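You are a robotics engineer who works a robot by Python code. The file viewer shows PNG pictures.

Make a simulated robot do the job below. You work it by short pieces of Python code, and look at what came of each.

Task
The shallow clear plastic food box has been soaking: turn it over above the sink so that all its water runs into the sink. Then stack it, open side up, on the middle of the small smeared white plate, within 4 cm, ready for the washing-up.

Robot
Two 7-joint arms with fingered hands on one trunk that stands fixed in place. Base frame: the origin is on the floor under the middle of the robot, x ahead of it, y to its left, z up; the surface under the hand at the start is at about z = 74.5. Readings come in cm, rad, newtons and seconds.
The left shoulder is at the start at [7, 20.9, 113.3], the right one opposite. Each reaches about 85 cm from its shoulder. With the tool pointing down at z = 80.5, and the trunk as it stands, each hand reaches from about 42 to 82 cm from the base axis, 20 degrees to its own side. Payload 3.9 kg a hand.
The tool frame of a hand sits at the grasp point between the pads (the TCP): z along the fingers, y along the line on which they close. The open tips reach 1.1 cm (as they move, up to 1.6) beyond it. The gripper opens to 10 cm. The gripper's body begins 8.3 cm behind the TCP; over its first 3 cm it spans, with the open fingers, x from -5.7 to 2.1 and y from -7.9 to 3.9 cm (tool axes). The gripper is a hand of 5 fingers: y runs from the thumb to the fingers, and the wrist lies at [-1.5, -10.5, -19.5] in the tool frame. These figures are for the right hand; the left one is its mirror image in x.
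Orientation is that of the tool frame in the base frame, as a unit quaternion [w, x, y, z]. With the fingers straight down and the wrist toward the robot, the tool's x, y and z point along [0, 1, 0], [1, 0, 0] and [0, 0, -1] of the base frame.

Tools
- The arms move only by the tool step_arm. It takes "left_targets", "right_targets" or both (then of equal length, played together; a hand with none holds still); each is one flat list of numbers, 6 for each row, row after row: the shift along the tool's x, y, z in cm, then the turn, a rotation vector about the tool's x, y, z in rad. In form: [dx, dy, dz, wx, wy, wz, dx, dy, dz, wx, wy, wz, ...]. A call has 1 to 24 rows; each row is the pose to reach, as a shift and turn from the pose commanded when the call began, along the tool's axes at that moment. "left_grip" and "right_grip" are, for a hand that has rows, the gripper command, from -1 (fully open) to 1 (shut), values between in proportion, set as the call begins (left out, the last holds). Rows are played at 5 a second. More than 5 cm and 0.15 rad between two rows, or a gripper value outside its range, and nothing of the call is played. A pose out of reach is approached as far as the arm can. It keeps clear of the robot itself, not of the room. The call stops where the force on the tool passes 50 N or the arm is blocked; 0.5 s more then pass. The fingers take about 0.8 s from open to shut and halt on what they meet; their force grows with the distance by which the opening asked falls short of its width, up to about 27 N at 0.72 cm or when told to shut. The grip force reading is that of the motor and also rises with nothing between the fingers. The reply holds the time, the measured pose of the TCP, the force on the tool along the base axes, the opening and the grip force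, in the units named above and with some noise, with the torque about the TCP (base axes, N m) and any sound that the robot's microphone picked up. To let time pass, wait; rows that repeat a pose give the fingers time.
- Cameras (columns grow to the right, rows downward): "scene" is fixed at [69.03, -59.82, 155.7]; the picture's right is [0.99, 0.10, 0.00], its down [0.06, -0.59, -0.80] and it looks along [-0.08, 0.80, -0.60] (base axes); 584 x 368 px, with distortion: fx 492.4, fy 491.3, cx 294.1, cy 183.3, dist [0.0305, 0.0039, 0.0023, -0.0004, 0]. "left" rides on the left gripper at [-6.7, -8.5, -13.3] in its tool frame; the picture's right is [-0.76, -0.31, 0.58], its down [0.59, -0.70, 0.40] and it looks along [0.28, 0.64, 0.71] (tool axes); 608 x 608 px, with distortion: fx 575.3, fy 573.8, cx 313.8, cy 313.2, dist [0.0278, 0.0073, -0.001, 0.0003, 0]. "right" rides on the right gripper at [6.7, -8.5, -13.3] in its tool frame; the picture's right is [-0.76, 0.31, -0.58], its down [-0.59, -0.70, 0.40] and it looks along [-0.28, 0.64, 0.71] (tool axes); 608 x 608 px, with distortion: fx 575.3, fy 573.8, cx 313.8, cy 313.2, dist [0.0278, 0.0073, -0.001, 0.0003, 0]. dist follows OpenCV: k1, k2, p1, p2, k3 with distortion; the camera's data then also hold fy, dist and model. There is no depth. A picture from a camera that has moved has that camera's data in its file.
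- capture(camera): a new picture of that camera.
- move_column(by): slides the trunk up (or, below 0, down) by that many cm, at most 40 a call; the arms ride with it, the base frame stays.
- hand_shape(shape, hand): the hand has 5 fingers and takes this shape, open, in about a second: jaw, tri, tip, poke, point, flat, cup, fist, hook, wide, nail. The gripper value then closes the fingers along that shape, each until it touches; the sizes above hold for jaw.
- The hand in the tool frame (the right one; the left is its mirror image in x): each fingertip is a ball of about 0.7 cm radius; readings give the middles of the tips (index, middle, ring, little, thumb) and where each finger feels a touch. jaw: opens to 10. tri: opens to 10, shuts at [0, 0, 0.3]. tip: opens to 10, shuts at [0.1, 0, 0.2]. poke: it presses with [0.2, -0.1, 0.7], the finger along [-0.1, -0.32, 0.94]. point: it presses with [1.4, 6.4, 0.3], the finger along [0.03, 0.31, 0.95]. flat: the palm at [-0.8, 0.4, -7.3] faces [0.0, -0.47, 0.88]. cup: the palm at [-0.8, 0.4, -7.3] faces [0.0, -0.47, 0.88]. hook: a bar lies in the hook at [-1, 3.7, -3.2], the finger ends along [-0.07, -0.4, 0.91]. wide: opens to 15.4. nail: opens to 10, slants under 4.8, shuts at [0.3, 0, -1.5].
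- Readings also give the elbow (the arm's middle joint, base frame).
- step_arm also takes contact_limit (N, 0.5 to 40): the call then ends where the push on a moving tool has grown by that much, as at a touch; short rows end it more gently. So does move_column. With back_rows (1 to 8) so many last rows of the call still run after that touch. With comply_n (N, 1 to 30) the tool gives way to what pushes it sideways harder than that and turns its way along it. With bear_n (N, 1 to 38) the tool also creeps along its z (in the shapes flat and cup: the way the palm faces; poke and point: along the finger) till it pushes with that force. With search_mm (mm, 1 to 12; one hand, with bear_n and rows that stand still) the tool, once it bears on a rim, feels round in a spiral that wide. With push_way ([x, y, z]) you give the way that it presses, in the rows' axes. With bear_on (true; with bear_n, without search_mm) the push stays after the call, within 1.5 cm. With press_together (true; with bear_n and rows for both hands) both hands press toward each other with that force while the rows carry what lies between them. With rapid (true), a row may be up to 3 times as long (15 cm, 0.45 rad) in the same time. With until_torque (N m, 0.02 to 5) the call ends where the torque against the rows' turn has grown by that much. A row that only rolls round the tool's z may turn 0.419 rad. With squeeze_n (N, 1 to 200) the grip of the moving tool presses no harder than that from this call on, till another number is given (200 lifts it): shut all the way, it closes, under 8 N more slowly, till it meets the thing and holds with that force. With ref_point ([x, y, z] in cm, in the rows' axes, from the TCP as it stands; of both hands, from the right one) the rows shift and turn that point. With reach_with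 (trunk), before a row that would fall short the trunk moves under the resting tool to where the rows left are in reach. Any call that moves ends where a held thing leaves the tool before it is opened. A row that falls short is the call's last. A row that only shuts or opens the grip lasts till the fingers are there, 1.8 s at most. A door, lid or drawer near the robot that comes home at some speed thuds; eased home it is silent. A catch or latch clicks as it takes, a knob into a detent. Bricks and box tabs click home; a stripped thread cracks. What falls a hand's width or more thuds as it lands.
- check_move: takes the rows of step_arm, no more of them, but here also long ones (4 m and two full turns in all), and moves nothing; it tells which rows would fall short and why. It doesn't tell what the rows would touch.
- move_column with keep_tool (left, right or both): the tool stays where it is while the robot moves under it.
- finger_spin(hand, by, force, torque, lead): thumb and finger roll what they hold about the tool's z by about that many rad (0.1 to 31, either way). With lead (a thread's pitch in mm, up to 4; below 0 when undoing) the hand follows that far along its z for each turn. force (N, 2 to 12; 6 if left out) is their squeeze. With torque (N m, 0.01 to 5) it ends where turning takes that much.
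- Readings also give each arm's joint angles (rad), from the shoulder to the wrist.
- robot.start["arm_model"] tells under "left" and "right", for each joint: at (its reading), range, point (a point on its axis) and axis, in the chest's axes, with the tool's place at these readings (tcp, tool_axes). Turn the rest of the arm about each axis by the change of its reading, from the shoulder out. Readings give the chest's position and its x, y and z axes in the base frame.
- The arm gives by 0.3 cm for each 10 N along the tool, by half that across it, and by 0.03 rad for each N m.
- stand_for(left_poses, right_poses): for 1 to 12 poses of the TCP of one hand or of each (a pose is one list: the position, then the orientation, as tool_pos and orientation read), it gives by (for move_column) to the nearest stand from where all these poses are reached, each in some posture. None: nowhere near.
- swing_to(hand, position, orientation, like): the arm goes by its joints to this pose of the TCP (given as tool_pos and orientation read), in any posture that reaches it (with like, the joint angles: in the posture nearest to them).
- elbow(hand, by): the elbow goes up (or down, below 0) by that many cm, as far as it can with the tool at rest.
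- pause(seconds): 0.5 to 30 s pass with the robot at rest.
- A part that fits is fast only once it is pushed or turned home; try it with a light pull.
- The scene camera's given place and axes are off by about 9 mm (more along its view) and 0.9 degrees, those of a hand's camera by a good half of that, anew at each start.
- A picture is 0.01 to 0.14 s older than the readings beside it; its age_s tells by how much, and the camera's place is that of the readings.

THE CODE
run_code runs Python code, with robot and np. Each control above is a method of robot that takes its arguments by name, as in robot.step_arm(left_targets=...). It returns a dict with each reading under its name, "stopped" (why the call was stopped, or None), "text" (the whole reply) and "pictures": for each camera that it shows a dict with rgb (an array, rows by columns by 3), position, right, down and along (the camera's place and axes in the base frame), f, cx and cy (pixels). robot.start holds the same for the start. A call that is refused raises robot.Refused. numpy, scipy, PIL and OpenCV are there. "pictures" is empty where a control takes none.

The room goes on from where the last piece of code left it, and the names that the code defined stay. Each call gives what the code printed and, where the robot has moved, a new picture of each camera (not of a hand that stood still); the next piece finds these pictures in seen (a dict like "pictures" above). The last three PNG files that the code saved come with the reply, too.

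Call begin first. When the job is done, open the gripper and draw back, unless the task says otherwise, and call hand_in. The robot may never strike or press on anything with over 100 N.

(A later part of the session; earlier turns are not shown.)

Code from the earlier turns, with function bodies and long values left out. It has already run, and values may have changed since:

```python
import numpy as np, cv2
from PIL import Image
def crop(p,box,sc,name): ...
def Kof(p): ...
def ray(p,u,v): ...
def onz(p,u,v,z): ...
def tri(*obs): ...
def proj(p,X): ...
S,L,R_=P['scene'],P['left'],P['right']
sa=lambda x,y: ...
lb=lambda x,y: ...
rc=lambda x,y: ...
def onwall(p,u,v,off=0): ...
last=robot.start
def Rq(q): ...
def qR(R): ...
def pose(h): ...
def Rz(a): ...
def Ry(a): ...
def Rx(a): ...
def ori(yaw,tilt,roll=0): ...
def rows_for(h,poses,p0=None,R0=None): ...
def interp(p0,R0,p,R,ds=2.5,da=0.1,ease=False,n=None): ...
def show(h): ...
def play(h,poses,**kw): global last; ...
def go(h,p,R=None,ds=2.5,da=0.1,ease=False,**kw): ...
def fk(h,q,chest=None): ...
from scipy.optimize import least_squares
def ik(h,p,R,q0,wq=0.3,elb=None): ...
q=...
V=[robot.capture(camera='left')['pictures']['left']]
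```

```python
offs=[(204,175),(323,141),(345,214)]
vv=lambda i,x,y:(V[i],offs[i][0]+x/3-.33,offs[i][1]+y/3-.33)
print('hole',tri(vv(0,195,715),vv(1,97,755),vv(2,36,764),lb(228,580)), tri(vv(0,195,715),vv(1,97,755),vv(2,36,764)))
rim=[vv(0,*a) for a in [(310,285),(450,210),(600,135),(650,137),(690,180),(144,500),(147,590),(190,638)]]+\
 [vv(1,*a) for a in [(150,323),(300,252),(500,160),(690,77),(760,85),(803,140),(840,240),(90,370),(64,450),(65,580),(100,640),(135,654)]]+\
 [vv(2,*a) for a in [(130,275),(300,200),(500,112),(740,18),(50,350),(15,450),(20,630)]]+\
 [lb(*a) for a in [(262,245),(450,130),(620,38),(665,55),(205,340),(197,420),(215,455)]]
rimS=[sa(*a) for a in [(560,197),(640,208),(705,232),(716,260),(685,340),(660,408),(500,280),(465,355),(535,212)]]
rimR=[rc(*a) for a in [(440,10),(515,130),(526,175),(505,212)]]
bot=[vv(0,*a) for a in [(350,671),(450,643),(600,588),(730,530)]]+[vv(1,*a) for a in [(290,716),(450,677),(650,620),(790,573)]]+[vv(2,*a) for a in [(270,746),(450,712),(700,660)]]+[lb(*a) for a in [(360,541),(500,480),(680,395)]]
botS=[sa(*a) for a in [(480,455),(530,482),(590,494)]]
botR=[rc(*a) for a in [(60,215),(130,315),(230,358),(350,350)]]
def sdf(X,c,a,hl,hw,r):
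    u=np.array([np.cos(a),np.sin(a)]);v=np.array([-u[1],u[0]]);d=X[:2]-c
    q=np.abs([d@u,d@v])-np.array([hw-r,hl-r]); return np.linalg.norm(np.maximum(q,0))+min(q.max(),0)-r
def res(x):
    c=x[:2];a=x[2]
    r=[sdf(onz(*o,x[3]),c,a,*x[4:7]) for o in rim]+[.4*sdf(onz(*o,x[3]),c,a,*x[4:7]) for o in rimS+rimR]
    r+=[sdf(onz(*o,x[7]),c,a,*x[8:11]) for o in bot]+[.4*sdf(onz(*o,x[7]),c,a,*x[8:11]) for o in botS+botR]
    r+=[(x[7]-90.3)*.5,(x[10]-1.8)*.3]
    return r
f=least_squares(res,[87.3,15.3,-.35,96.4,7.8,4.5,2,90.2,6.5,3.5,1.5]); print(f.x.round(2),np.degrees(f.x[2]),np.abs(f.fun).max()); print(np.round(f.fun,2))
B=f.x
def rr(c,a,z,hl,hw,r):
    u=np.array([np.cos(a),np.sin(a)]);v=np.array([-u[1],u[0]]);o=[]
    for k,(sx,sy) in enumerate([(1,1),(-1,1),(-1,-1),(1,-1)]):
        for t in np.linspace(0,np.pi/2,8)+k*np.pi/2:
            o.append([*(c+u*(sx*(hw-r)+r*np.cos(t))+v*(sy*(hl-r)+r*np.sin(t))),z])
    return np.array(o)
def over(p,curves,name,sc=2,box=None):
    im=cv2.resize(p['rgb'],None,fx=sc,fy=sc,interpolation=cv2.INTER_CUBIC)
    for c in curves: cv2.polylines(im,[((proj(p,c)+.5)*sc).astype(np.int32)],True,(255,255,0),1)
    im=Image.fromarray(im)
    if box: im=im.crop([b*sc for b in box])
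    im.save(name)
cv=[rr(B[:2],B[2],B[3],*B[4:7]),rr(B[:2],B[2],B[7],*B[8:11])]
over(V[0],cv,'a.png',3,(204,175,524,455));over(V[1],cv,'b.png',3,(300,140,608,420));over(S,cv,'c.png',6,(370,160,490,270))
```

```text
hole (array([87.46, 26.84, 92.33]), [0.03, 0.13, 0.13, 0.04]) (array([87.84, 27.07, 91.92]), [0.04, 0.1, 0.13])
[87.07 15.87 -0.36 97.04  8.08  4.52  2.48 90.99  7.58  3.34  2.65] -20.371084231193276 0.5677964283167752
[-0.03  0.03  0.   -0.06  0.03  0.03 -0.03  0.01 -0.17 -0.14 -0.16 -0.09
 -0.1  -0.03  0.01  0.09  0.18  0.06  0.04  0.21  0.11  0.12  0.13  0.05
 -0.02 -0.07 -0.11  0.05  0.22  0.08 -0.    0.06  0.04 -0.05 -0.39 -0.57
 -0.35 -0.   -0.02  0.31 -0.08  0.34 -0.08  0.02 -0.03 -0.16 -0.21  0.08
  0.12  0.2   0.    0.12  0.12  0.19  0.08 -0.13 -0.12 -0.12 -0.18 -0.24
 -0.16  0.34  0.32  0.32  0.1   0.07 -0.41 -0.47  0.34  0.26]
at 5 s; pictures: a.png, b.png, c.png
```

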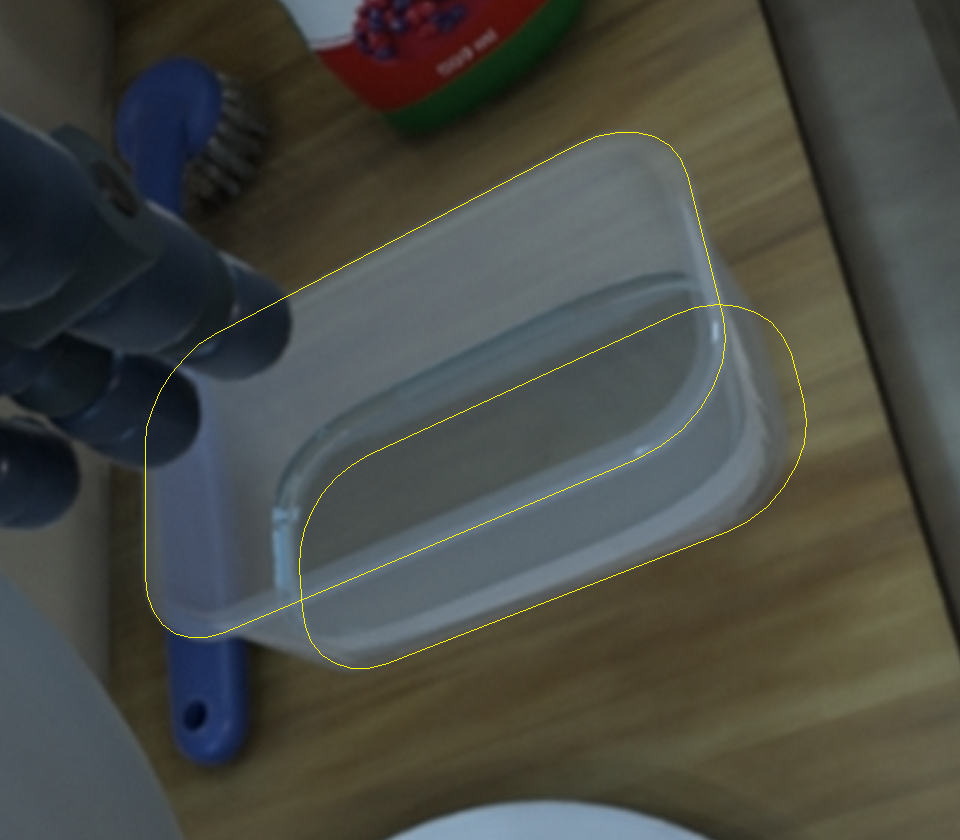

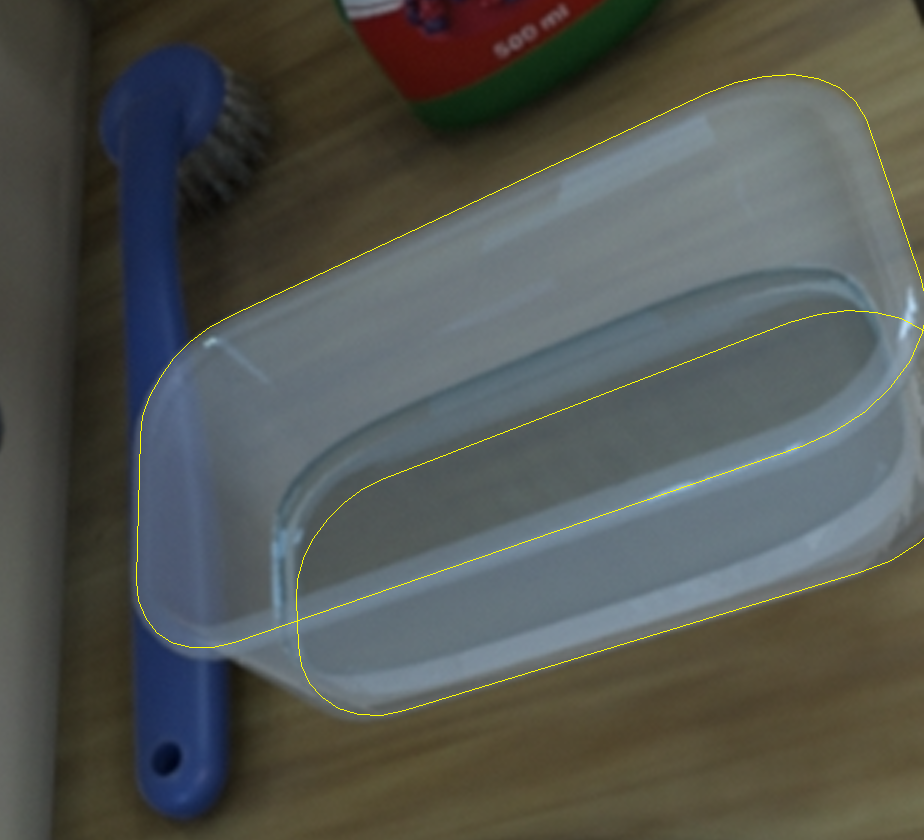

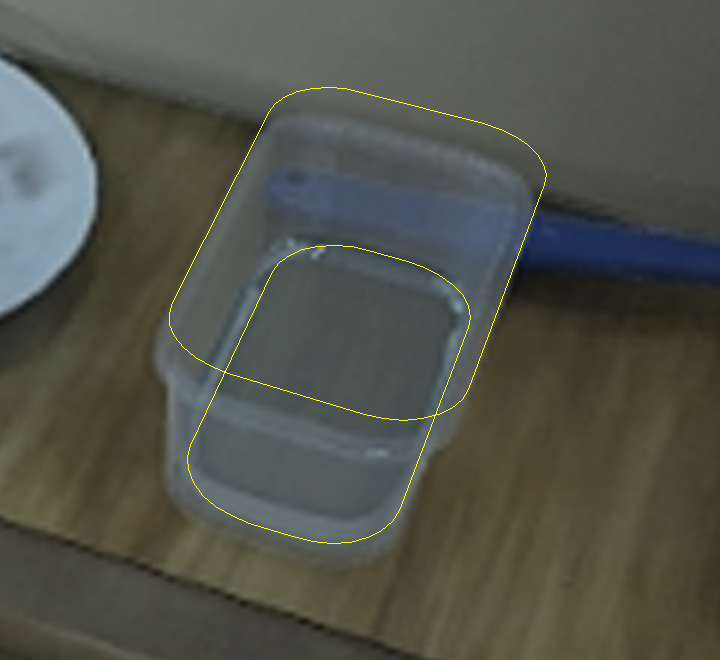

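```python
yaw=-20.4
U=Rz(yaw)@[1,0,0];Vv=Rz(yaw)@[0,1,0]
C=np.array([87.07,15.87,0]);G=C-3.9*U+[0,0,94.4]
print(G)
T=22
def path():
    ks=[(G+[-3,0,8],ori(yaw,T)),(G,ori(yaw,T)),(G+[-2,0,8],ori(yaw,T)),([67,-3,102],ori(yaw,T))]
    for r,p in [(-45,[67,-6,102]),(-90,[67,-8,103]),(-135,[67,-8,109]),(-175,[67,-7,114])]: ks.append((p,ori(yaw,T,r)))
    out=[ks[0]]
    for a,b in zip(ks,ks[1:]): out+=interp(np.array(a[0],float),a[1],b[0],b[1],n=3)
    return out
for q0 in ([1.8,0.5,1.4,0.9,-2.4,-0.7,0.6],[1.4,0.3,0.7,0.9,-1.2,-0.7,0],[1.2,0.1,0.,0.9,0,-0.7,0],[1.2,0.1,0.,0.9,2.5,0.7,-2.5]):
    qq=np.array(q0);print()
    for i,(p,R) in enumerate(path()):
        qq,e=ik('left',np.array(p),R,qq,0.1);pts=fk('left',qq)[2]
        if i%3==0: print(np.round(p,1),qq.round(2),round(e,2),'el',pts[3].round(1),'wr',pts[5].round(1))
```

```text
[83.41460024 17.22943098 94.4       ]

[ 80.4  17.2 102.4] [ 1.53  0.58  1.76  0.97 -1.52 -0.77  0.24] 0.0 el [ 32.7  34.2 112.9] wr [ 65.   24.6 116.5]
[83.4 17.2 94.4] [ 1.41  0.39  1.83  0.64 -1.44 -0.63 -0.09] 0.0 el [ 34.5  29.3 109.5] wr [ 68.   24.6 108.5]
[ 81.4  17.2 102.4] [ 1.53  0.53  1.78  0.88 -1.49 -0.77  0.17] 0.0 el [ 33.4  32.9 112.9] wr [ 66.   24.6 116.5]
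[ 67.  -3. 102.] [ 1.52  0.52  1.71  1.62 -2.08 -1.13  1.25] 0.0 el [ 33.5  32.7 112.3] wr [ 51.5   4.3 116.1]
[ 67.  -6. 102.] [ 1.29  0.59  1.87  1.54 -1.91 -0.61  1.3 ] 0.0 el [ 31.7  34.7 107.2] wr [ 54.9  10.3 110.9]
[ 67.  -8. 103.] [ 0.88  0.45  2.23  1.43 -1.32 -0.29  0.82] 0.0 el [29.  31.2 97.5] wr [ 55.9  11.2 101.5]
[ 67.  -8. 109.] [ 0.62  0.14  2.55  1.4  -0.53 -0.23  0.29] 0.0 el [25.7 23.3 91.3] wr [54.1  6.3 97.9]
[ 67.  -7. 114.] [ 0.57 -0.06  2.55  1.44  1.2  -0.32 -0.96] 0.0 el [24.5 17.6 90.5] wr [50.9 -1.3 99.8]

[ 80.4  17.2 102.4] [ 1.86  0.54  1.08  0.97 -1.03 -0.48  0.1 ] 0.0 el [ 32.4  33.4 119.5] wr [ 65.   24.6 116.5]
[83.4 17.2 94.4] [ 1.59  0.39  1.27  0.64 -0.92 -0.47 -0.21] 0.0 el [ 34.8  29.2 113. ] wr [ 68.   24.6 108.5]
[ 81.4  17.2 102.4] [ 1.82  0.5   1.14  0.88 -0.99 -0.52  0.03] 0.0 el [ 33.1  32.3 118.6] wr [ 66.   24.6 116.5]
[ 67.  -3. 102.] [ 2.08  0.41  1.01  1.62 -1.99 -0.72  1.54] 0.0 el [ 31.7  30.1 125.4] wr [ 51.5   4.3 116.1]
[ 67.  -6. 102.] [ 1.79  0.58  1.22  1.54 -2.05 -0.24  1.7 ] 0.0 el [ 32.2  34.5 117.8] wr [ 54.9  10.3 110.9]
[ 67.  -8. 103.] [ 1.36  0.58  1.53  1.43 -1.99  0.21  1.73] 0.0 el [ 32.1  34.3 107.9] wr [ 55.9  11.2 101.5]
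[ 67.  -8. 109.] [ 1.14  0.47  1.74  1.4  -1.77  0.58  1.78] 0.0 el [ 31.8  31.3 102.4] wr [54.1  6.3 98. ]
[ 67.  -7. 114.] [ 1.    0.29  1.92  1.44 -1.53  0.87  1.78] 0.0 el [31.5 26.3 98.8] wr [50.9 -1.3 99.8]

[ 80.4  17.2 102.4] [ 2.07  0.36  0.55  0.97 -0.14 -0.32 -0.44] 0.0 el [ 32.4  29.7 124.2] wr [ 65.   24.6 116.5]
[83.4 17.2 94.4] [ 1.75  0.29  0.72  0.64 -0.11 -0.37 -0.59] 0.0 el [ 35.1  27.4 116.1] wr [ 68.   24.6 108.5]
[ 81.4  17.2 102.4] [ 2.02  0.34  0.58  0.88 -0.12 -0.37 -0.45] 0.0 el [ 33.1  29.  123.1] wr [ 66.   24.6 116.5]
[ 67.  -3. 102.] [ 2.53 -0.18  0.32  1.62  0.12  0.16 -0.23] 0.0 el [ 25.4  14.9 134.9] wr [ 51.5   4.3 116.1]
[ 67.  -6. 102.] [ 2.02  0.47  0.89  1.54 -0.07  0.1  -0.21] 0.0 el [ 31.9  31.8 123.3] wr [ 54.9  10.3 110.9]
[ 67.  -8. 103.] [ 1.14  0.56  1.84  1.43 -0.05 -0.09 -0.26] 0.0 el [ 30.9  33.9 103.3] wr [ 56.   11.2 101.5]
[ 67.  -8. 109.] [ 0.69  0.23  2.41  1.4   0.14 -0.2  -0.27] 0.0 el [26.9 25.6 92.8] wr [54.1  6.3 97.9]
[ 67.  -7. 114.] [ 0.57 -0.06  2.55  1.44  1.2  -0.32 -0.96] 0.0 el [24.5 17.6 90.5] wr [50.9 -1.3 99.8]

[ 80.4  17.2 102.4] [ 1.87  0.58  1.1   1.09  1.57  0.45 -2.98] 1.71 el [ 31.8  34.5 119.7] wr [ 63.5  23.5 115.9]
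[83.4 17.2 94.4] [ 1.68  0.48  1.13  0.9   1.57  0.32 -2.98] 2.61 el [ 33.8  31.9 115. ] wr [ 65.6  22.9 107.9]
[ 81.4  17.2 102.4] [ 1.86  0.56  1.1   1.05  1.57  0.45 -2.98] 2.19 el [ 32.2  33.9 119.4] wr [ 64.1  23.2 115.8]
[ 67.  -3. 102.] [ 2.01  0.45  1.11  1.62  0.74  0.78 -2.06] 0.0 el [ 32.1  31.  123.6] wr [ 51.5   4.4 116.1]
[ 67.  -6. 102.] [ 1.67  0.61  1.38  1.54  1.01  0.33 -1.77] 0.0 el [ 32.2  35.1 115.2] wr [ 54.9  10.3 110.9]
[ 67.  -8. 103.] [ 1.4   0.58  1.47  1.43  1.35 -0.24 -1.35] 0.0 el [ 32.3  34.3 108.7] wr [ 56.   11.2 101.5]
[ 67.  -8. 109.] [ 1.12  0.47  1.76  1.4   1.65 -0.57 -1.06] 0.0 el [ 31.6  31.2 102.1] wr [54.1  6.3 97.9]
[ 67.  -7. 114.] [ 0.91  0.25  2.04  1.44  1.96 -0.78 -0.96] 0.0 el [30.5 25.5 96.9] wr [50.9 -1.3 99.8]
at 5 s; pictures: none, as the robot has not moved
```

```python
p0,R0=pose('right');qq=np.array(last['right_joint angles'])
for p,R in interp(p0,R0,[44,-29,123],ori(35,5),n=4):
    qq,e=ik('right',p,R,qq,.1);pts=fk('right',qq)[2];print(qq.round(2),round(e,2),pts[3].round(1),pts[5].round(1))
go('right',[44,-29,123],ori(35,5),ds=3)
go('left',[70,8,114],ori(-25,32),ds=3)
```

```text
[ 2.95  0.88  0.79  1.83 -0.66 -1.43  0.93] 0.0 [ 12.9 -41.7 132.5] [ 38.7 -22.1 142.3]
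[ 2.95  1.07  0.84  1.87 -0.65 -1.52  0.78] 0.0 [ 12.  -45.1 128.4] [ 37.2 -27.2 142. ]
[ 2.95  1.23  0.88  1.87 -0.6  -1.62  0.62] 0.0 [ 11.1 -47.3 124.4] [ 36.  -32.2 141.8]
[ 2.95  1.36  0.92  1.83 -0.52 -1.74  0.47] 0.0 [ 10.4 -48.5 121.1] [ 34.9 -37.2 141.5]
right t 7.1 p [ 43.98 -28.72 123.03] z [ 0.08  0.05 -1.  ] y [0.81 0.57 0.09] F [-0.4, 0.2, -0.8] T [-0.01, -0.02, -0.03] w 9.97 0.0 q [2.7, 1.389, 1.197, 1.845, -0.546, -1.785, 0.517] elbow [ 11.25 -48.78 120.14] wall 102.4 stop None
left t 8.8 p [ 70.04   7.96 114.08] z [ 0.49 -0.22 -0.84] y [ 0.77 -0.36  0.54] F [-0.2, 0.0, 0.3] T [-0.04, -0.01, 0.01] w 10.0 0.1 q [1.831, 0.81, 1.55, 1.616, 0.937, 0.749, -2.669] elbow [ 28.42  39.56 119.06] wall 13.7 stop None
at 9 s; pictures: scene, right, left
```

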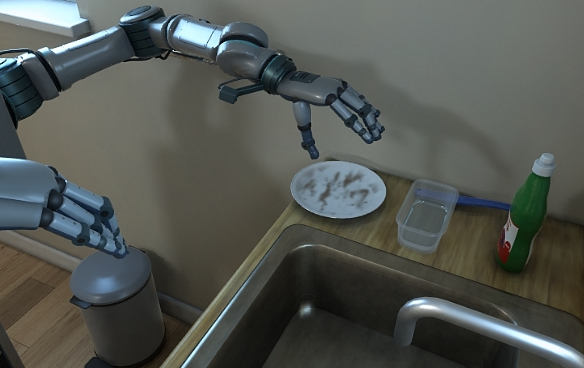

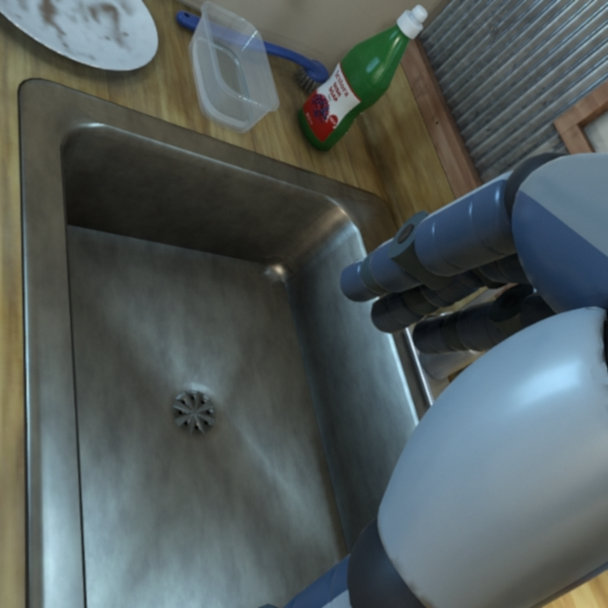

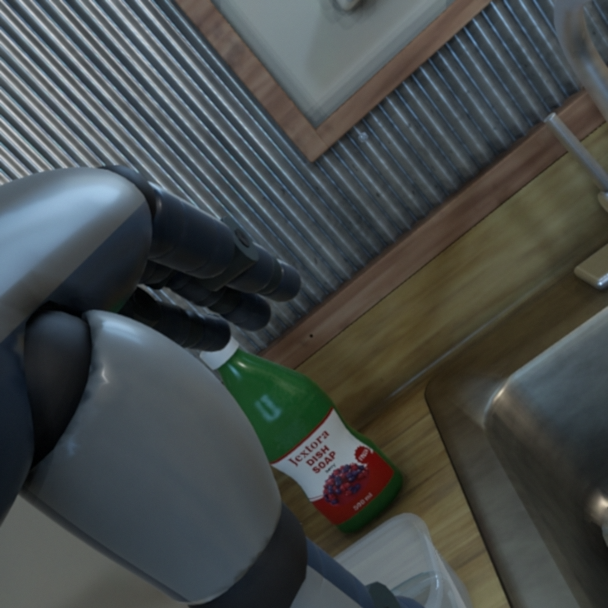

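```python
q0=np.array(last['left_joint angles']);q1=q0.copy();q1[4]-=np.pi;q1[5]*=-1;q1[6]+=np.pi
for t in np.linspace(0,1,7): print(fk('left',q0+(q1-q0)*t)[0].round(1))
p,R=pose('left')
last=robot.swing_to(hand='left',position=[float(x) for x in p],orientation=qR(R),like=[float(x) for x in q1]);show('left')
```

```text
[ 70.   8. 114.]
[ 72.6   7.4 121.5]
[ 70.8   4.1 125.9]
[ 68.    1.  124.8]
[ 67.4   1.2 120.1]
[ 69.9   5.7 116.3]
[ 73.5  12.9 117.4]
left t 13.0 p [ 70.     7.82 114.02] z [ 0.48 -0.23 -0.85] y [ 0.77 -0.36  0.53] F [0.5, 0.3, -0.2] T [0.01, 0.04, 0.0] w 10.0 0.1 q [1.782, 0.803, 1.623, 1.607, -1.806, -0.789, 0.836] elbow [ 28.69  39.53 117.87] wall 13.6 stop None
at 13 s; pictures: scene
```

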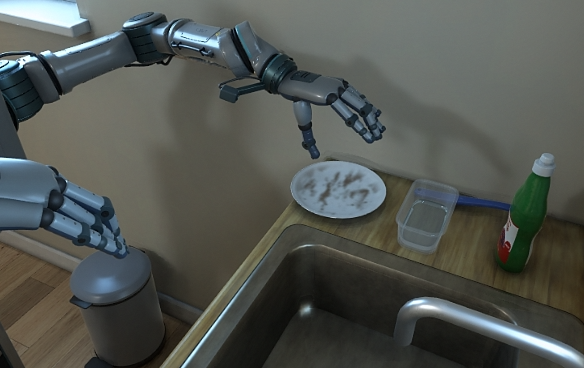

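```python
print(robot.check_move(left_targets=rows_for('left',path()))['text'])
go('left',[74,12,110],ori(yaw,T),ds=3)
last=robot.step_arm(left_targets=[0]*6,left_grip=0.97,squeeze_n=10);show('left');print(last['left_fingertips'])
pl=robot.capture(camera='left')['pictures']['left'];ps=robot.capture(camera='scene')['pictures']['scene']
def tips(h='left'):
    p,R=pose(h);return p+np.array(last[h+'_fingertips'])@R.T
def mark(p,pts,name,sc,box,rad=0.7,curves=()):
    im=cv2.resize(p['rgb'],None,fx=sc,fy=sc,interpolation=cv2.INTER_CUBIC)
    for X in pts:
        u=(proj(p,X)[0]+.5)*sc; d=(X-p['position'])@p['along']
        cv2.circle(im,tuple(int(a) for a in u),int(p['f']*rad/d*sc),(255,80,80),1)
    for c in curves: cv2.polylines(im,[((proj(p,c)+.5)*sc).astype(np.int32)],True,(255,255,0),1)
    Image.fromarray(im).crop([int(b*sc) for b in box]).save(name)
mark(pl,tips(),'a.png',2,(0,150,608,608));mark(ps,tips(),'b.png',6,(260,70,460,220))
```

```text
every row is in reach
left fingertips at the last pose, as now bent (base frame): [[72.2, -7.9, 112.1], [71.9, -9.6, 112.2], [71.3, -11.2, 111.6], [69.7, -12.0, 109.7], [62.1, -5.3, 116.5]]
left t 14.0 p [ 74.02  12.26 110.1 ] z [ 0.35 -0.13 -0.93] y [ 0.87 -0.32  0.38] F [0.0, 1.2, 0.7] T [0.02, -0.01, -0.07] w 10.0 0.0 q [1.784, 0.707, 1.571, 1.346, -1.576, -0.89, 0.663] elbow [ 30.38  37.32 118.35] wall 15.1 stop None
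left t 19.5 p [ 74.01  12.33 110.09] z [ 0.35 -0.13 -0.93] y [ 0.87 -0.32  0.38] F [0.2, -0.1, -0.4] T [-0.01, 0.0, 0.04] w 2.58 0.1 q [1.784, 0.707, 1.571, 1.349, -1.581, -0.888, 0.668] elbow [ 30.38  37.32 118.35] wall 15.1 stop None
[[-0.6, 5.56, 0.04], [1.1, 0.31, 0.48], [2.74, 0.23, 0.11], [4.35, 0.58, -1.24], [-0.01, -1.05, 0.29]]
at 20 s; pictures: scene, left, a.png, b.png
```

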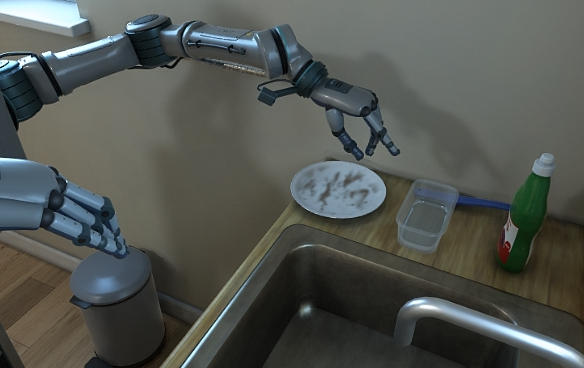

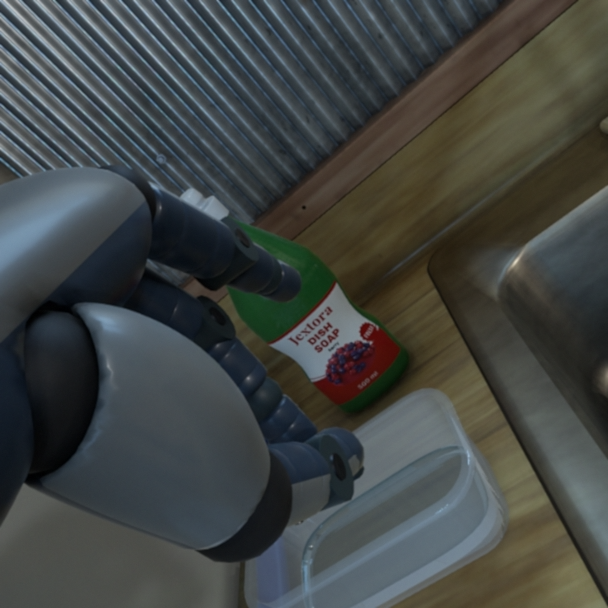

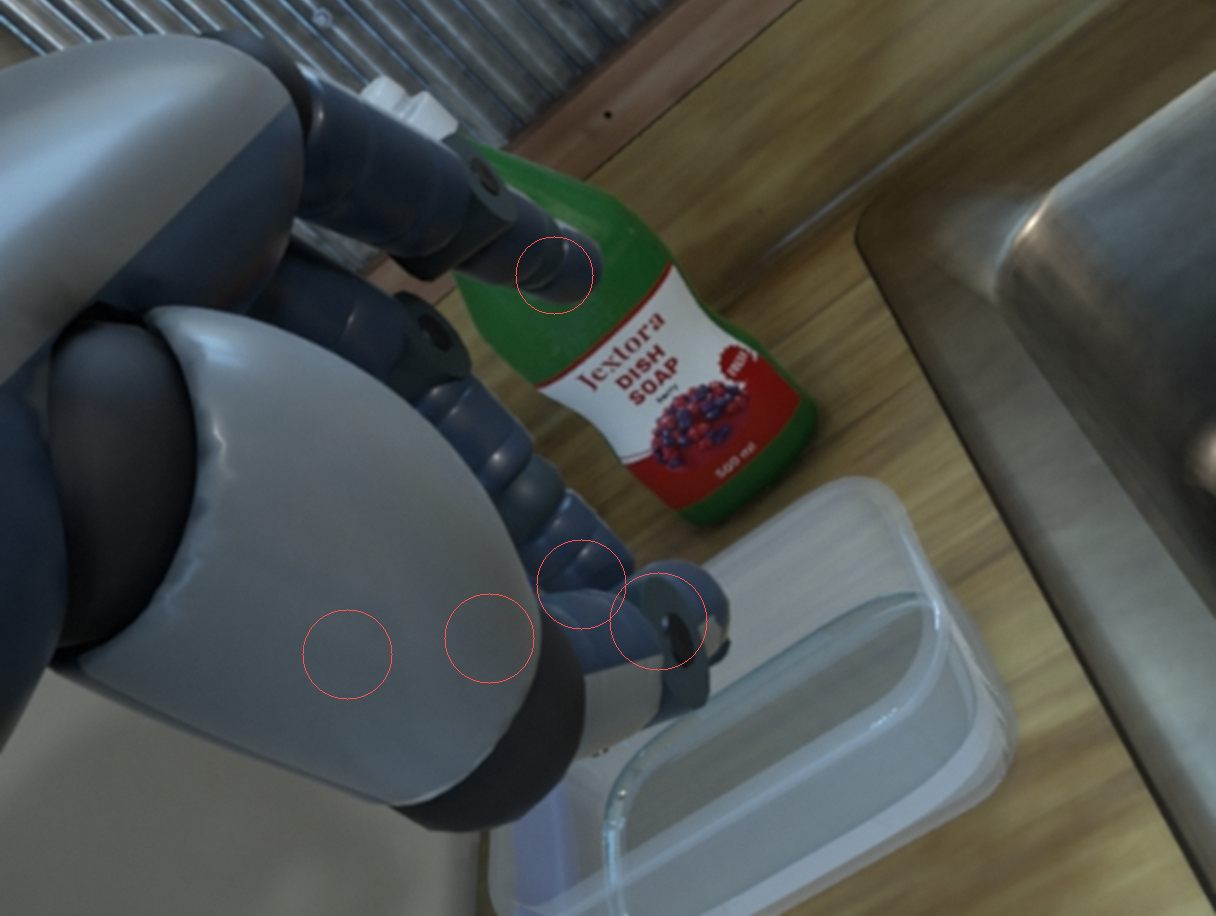

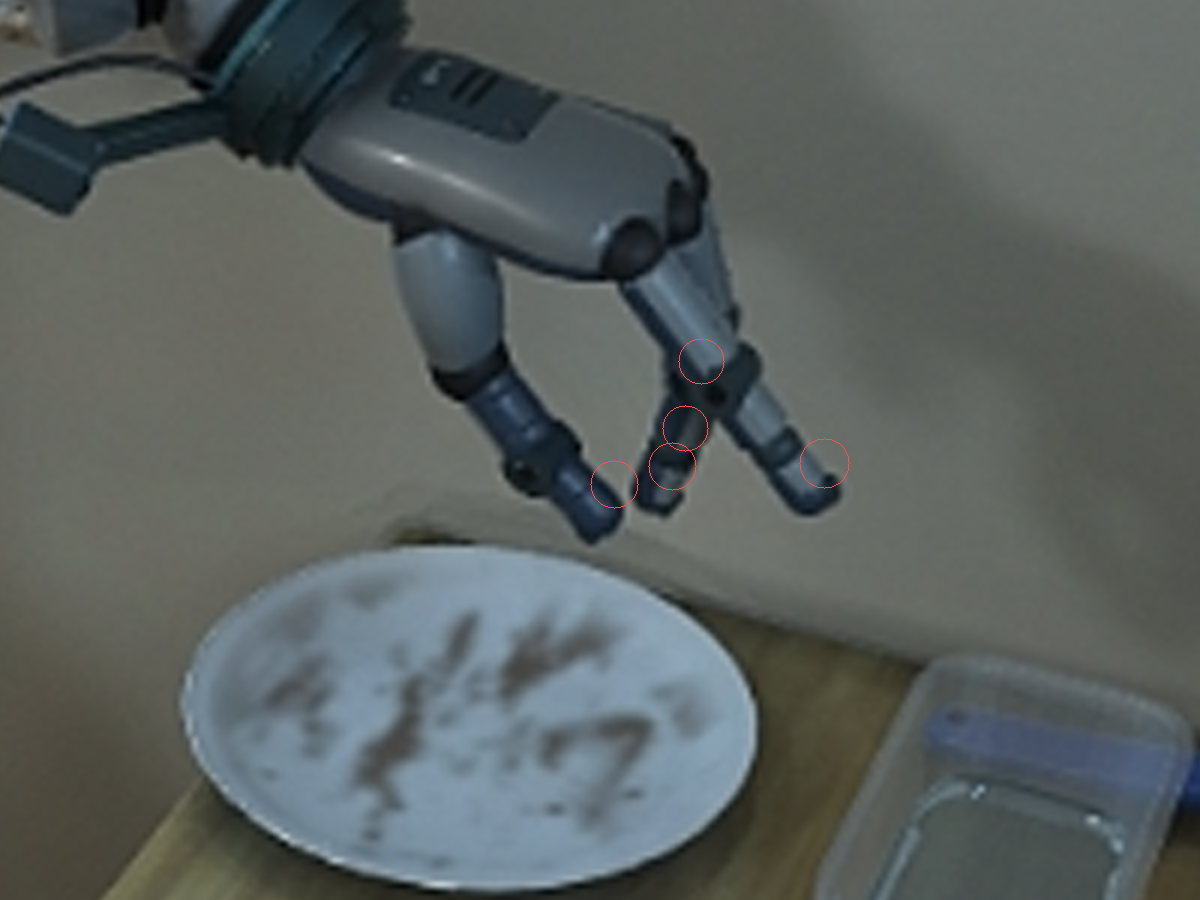

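```python
print(last['text'])
for g,kw in [(-1,{}),(0.2,dict(squeeze_n=200)),(1,{}),(-1,{})]:
    last=robot.step_arm(left_targets=[0]*12,left_grip=g,**kw)
    print(g,last['t'],last['left_grip_width'],last['left_grip_force'],last['left_fingertips'],[ (k,v) for k,v in last.items() if 'touch' in k])
for g in (1,-1):
    last=robot.step_arm(right_targets=[0]*12,right_grip=g)
    print(g,last['t'],last['right_grip_width'],last['right_grip_force'],last['right_fingertips'],[ (k,v) for k,v in last.items() if 'touch' in k])
```

```text
t: 19.5
left_tool_pos: [74.01, 12.33, 110.09]
left_orientation: [0.158, 0.805, 0.561, 0.11]
left_contact_force: [0.2, -0.1, -0.4]
left_mean force: [-0.09, -0.02, -0.01]
left_torque: [-0.01, 0.0, 0.04]
left_grip_width: 2.58
left_grip_force: 0.1
left_shape: jaw
left_fingertips: [[-0.6, 5.56, 0.04], [1.1, 0.31, 0.48], [2.74, 0.23, 0.11], [4.35, 0.58, -1.24], [-0.01, -1.05, 0.29]]
left_joint angles: [1.784, 0.707, 1.571, 1.349, -1.581, -0.888, 0.668]
left_elbow: [30.38, 37.32, 118.35]
right_tool_pos: [43.99, -28.69, 123.07]
right_orientation: [0.022, 0.461, 0.886, 0.04]
right_contact_force: [-0.4, -0.4, 0.7]
right_mean force: [-0.06, 0.04, -0.01]
right_torque: [-0.02, 0.01, 0.01]
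right_grip_width: 9.97
right_grip_force: 0.0
right_shape: jaw
right_fingertips: [[0.64, 5.48, 0.05], [-1.05, 5.74, 0.42], [-2.82, 5.74, -0.07], [-4.33, 5.28, -2.12], [0.01, -5.8, 0.26]]
right_joint angles: [2.655, 1.384, 1.253, 1.836, -0.543, -1.803, 0.531]
right_elbow: [11.62, -48.44, 120.01]
left joints allow a turn about the tool's z of: [1.047, -1.92]
trunk travel left (down, up): [-77.5, 6.5]
chest position: [-0.07, 0.08, 113.13]
chest axes: [[1.0, 0.0, 0.0], [0.0, 1.0, 0.0], [0.0, 0.0, 1.0]]
-1 22.7 9.98 0.1 [[-0.6, 5.56, 0.04], [1.13, 5.7, 0.4], [2.83, 5.7, 0.0], [4.44, 5.43, -2.11], [0.0, -5.85, 0.28]] []
0.2 24.7 3.92 0.1 [[-0.67, 2.68, 0.42], [1.11, 2.71, 0.31], [2.69, 2.83, 0.16], [4.33, 2.87, -1.18], [-0.08, -2.87, 0.27]] []
1 27.2 0.0 27.3 [[-0.14, 0.96, 0.17], [1.13, 0.1, 0.18], [2.65, 0.38, 0.01], [4.15, 0.55, -1.16], [0.0, 0.2, -0.16]] []
-1 28.5 9.97 0.0 [[-0.55, 5.58, 0.0], [1.16, 5.64, 0.47], [2.66, 5.68, 0.11], [4.32, 5.34, -2.11], [-0.02, -5.84, 0.3]] []
1 34.2 0.16 0.1 [[0.62, 1.9, 0.35], [-1.05, 0.28, 0.42], [-2.84, 0.3, 0.08], [-4.31, 0.58, -1.16], [-0.06, -0.62, 0.34]] []
-1 35.4 9.99 0.1 [[0.59, 5.66, -0.08], [-1.14, 5.7, 0.34], [-2.7, 5.76, 0.09], [-4.29, 5.29, -2.0], [-0.05, -5.81, 0.3]] []
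at 35 s; pictures: scene, left
```

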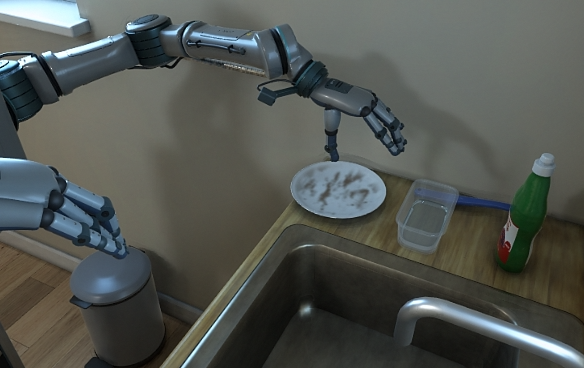

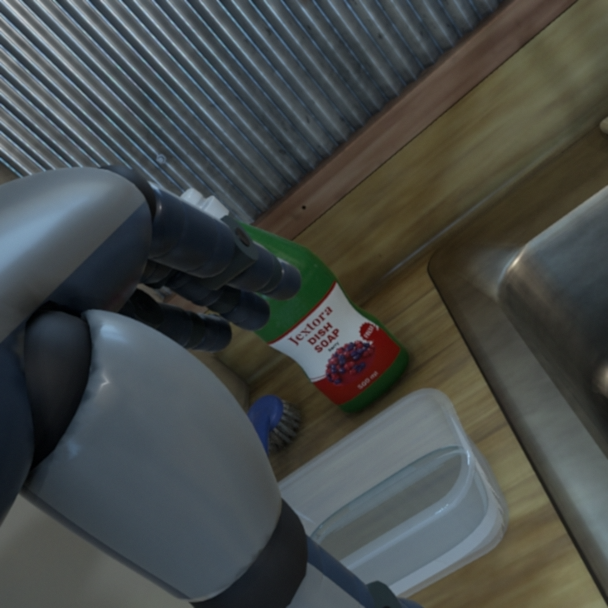

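```python
last=robot.step_arm(left_targets=[0]*12,left_grip=0.2);print(last['left_fingertips'])
T=20
print(robot.check_move(left_targets=rows_for('left',[(G+[0,0,7],ori(yaw,T)),(G,ori(yaw,T)),(G+[.5,0,-.5],ori(yaw,T))]))['text'])
go('left',G+[-0.5,0,6.5],ori(yaw,T),ds=2)
def snap(c): return robot.capture(camera=c)['pictures'][c]
pl,ps,pr=snap('left'),snap('scene'),snap('right')
mark(pl,tips(),'a.png',2,(100,200,608,608),curves=cv);mark(ps,tips(),'b.png',6,(320,110,490,270),curves=cv);mark(pr,tips(),'c.png',5,(110,0,330,150),curves=cv)
```

```text
[[-0.62, 2.72, 0.38], [1.12, 2.71, 0.29], [2.66, 2.7, 0.08], [4.38, 2.93, -1.13], [-0.04, -2.83, 0.32]]
every row is in reach
left fingertips at the last pose, as now bent (base frame): [[86.2, 15.6, 94.4], [86.8, 17.2, 94.5], [87.3, 18.8, 94.7], [87.7, 20.3, 96.1], [81.6, 18.0, 92.7]]
left t 39.2 p [ 82.89  16.93 100.99] z [ 0.32 -0.12 -0.94] y [ 0.88 -0.33  0.34] F [-0.1, -0.4, -0.4] T [0.02, -0.02, -0.01] w 4.04 0.1 q [1.564, 0.408, 1.693, 0.66, -1.321, -0.759, 0.017] elbow [ 34.77  29.75 113.53] wall 20.6 stop None
at 39 s; pictures: scene, left, a.png, b.png, c.png
```

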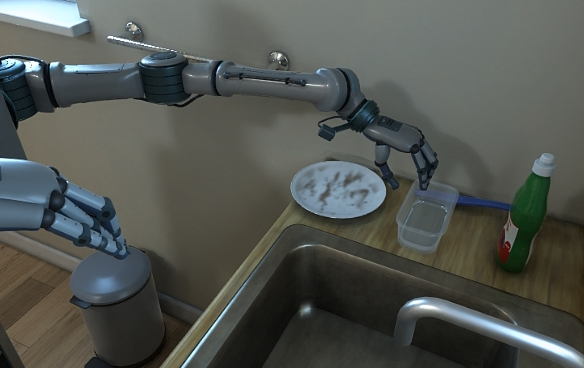

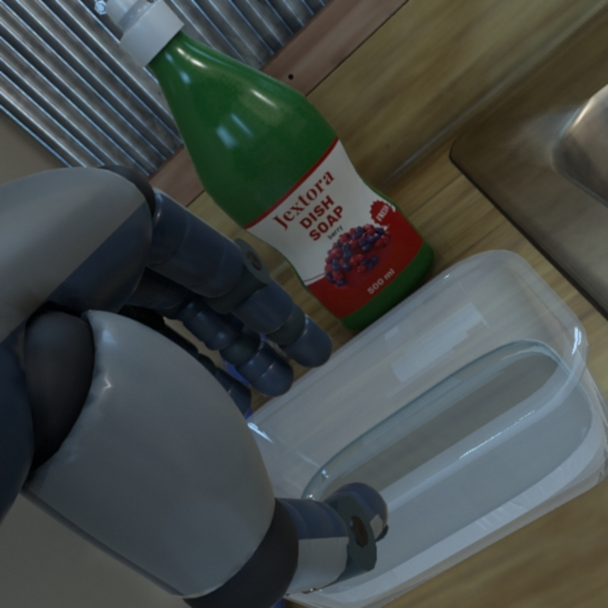

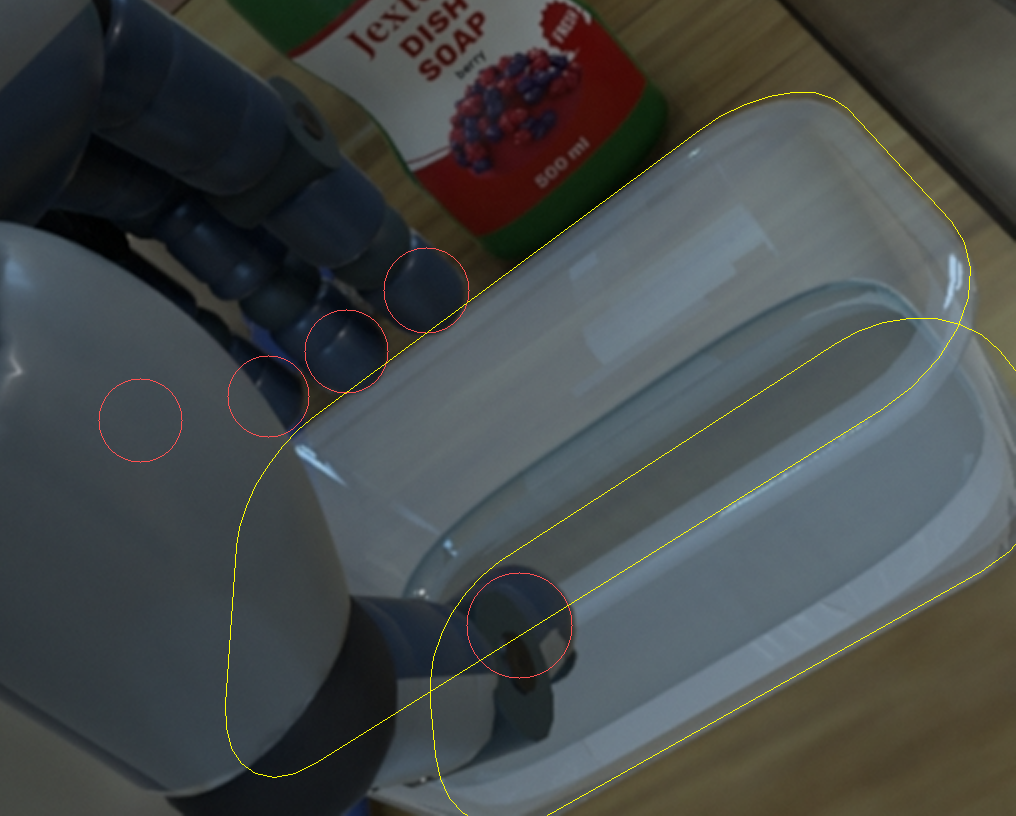

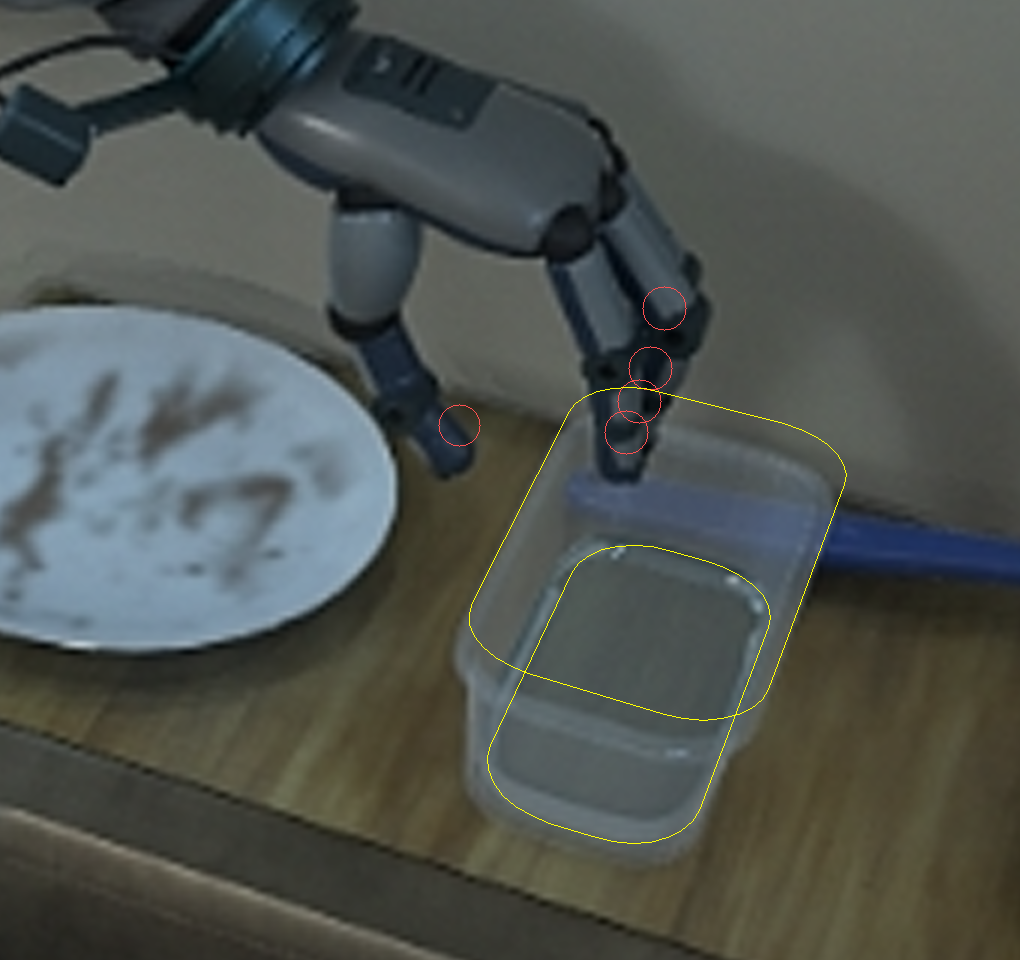

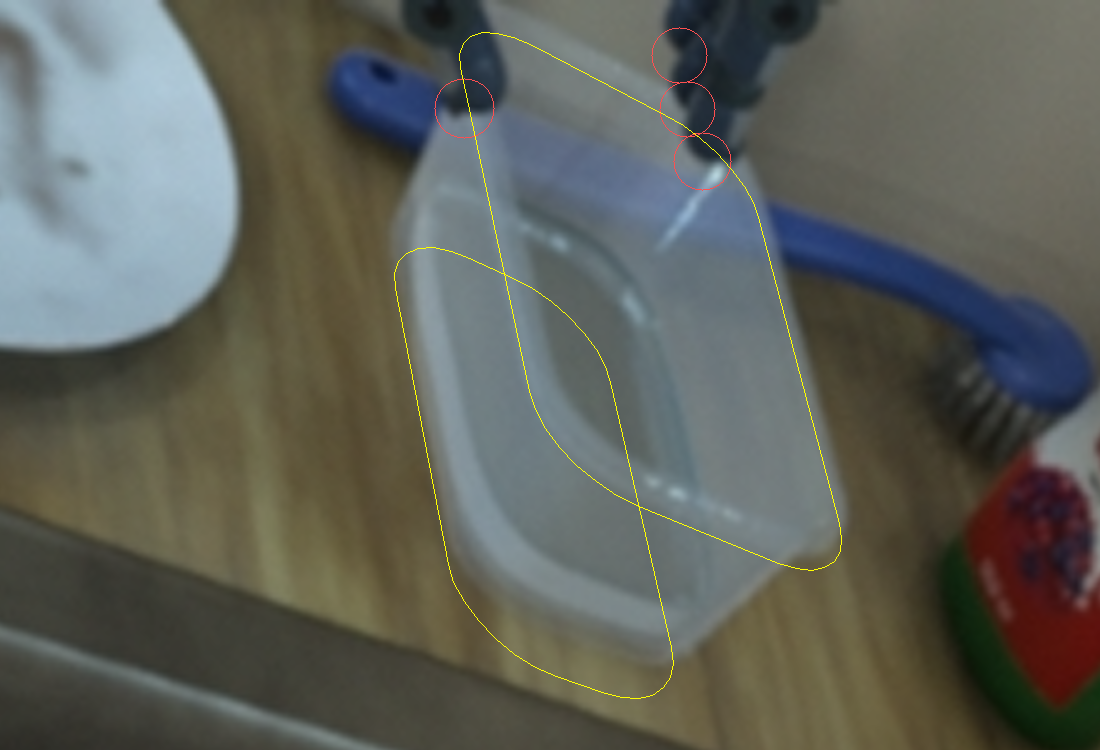

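```python
last=robot.pause(seconds=2);print(last['left_mean force'],last['left_torque'])
go('left',G+[0,0,0],ori(yaw,T),ds=1,contact_limit=3)
pl,ps,pr=snap('left'),snap('scene'),snap('right')
print(tips().round(2))
mark(pl,tips(),'a.png',2,(100,100,608,608),curves=cv);mark(ps,tips(),'b.png',6,(320,110,490,270));mark(pr,[],'c.png',5,(110,0,330,150))
```

```text
[0.09, 0.11, -0.01] [0.01, -0.01, 0.01]
left t 44.1 p [83.48 17.27 94.56] z [ 0.32 -0.12 -0.94] y [ 0.88 -0.33  0.35] F [-0.4, 1.7, -0.1] T [-0.02, 0.02, 0.0] w 4.04 0.2 q [1.428, 0.361, 1.787, 0.576, -1.372, -0.661, -0.117] elbow [ 34.84  28.16 110.75] wall 22.1 stop None
[[85.78 15.76 95.14]
 [86.34 17.4  95.16]
 [86.81 18.87 95.42]
 [87.22 20.56 96.63]
 [81.08 18.12 93.28]]
at 44 s; pictures: scene, left, a.png, b.png, c.png
```

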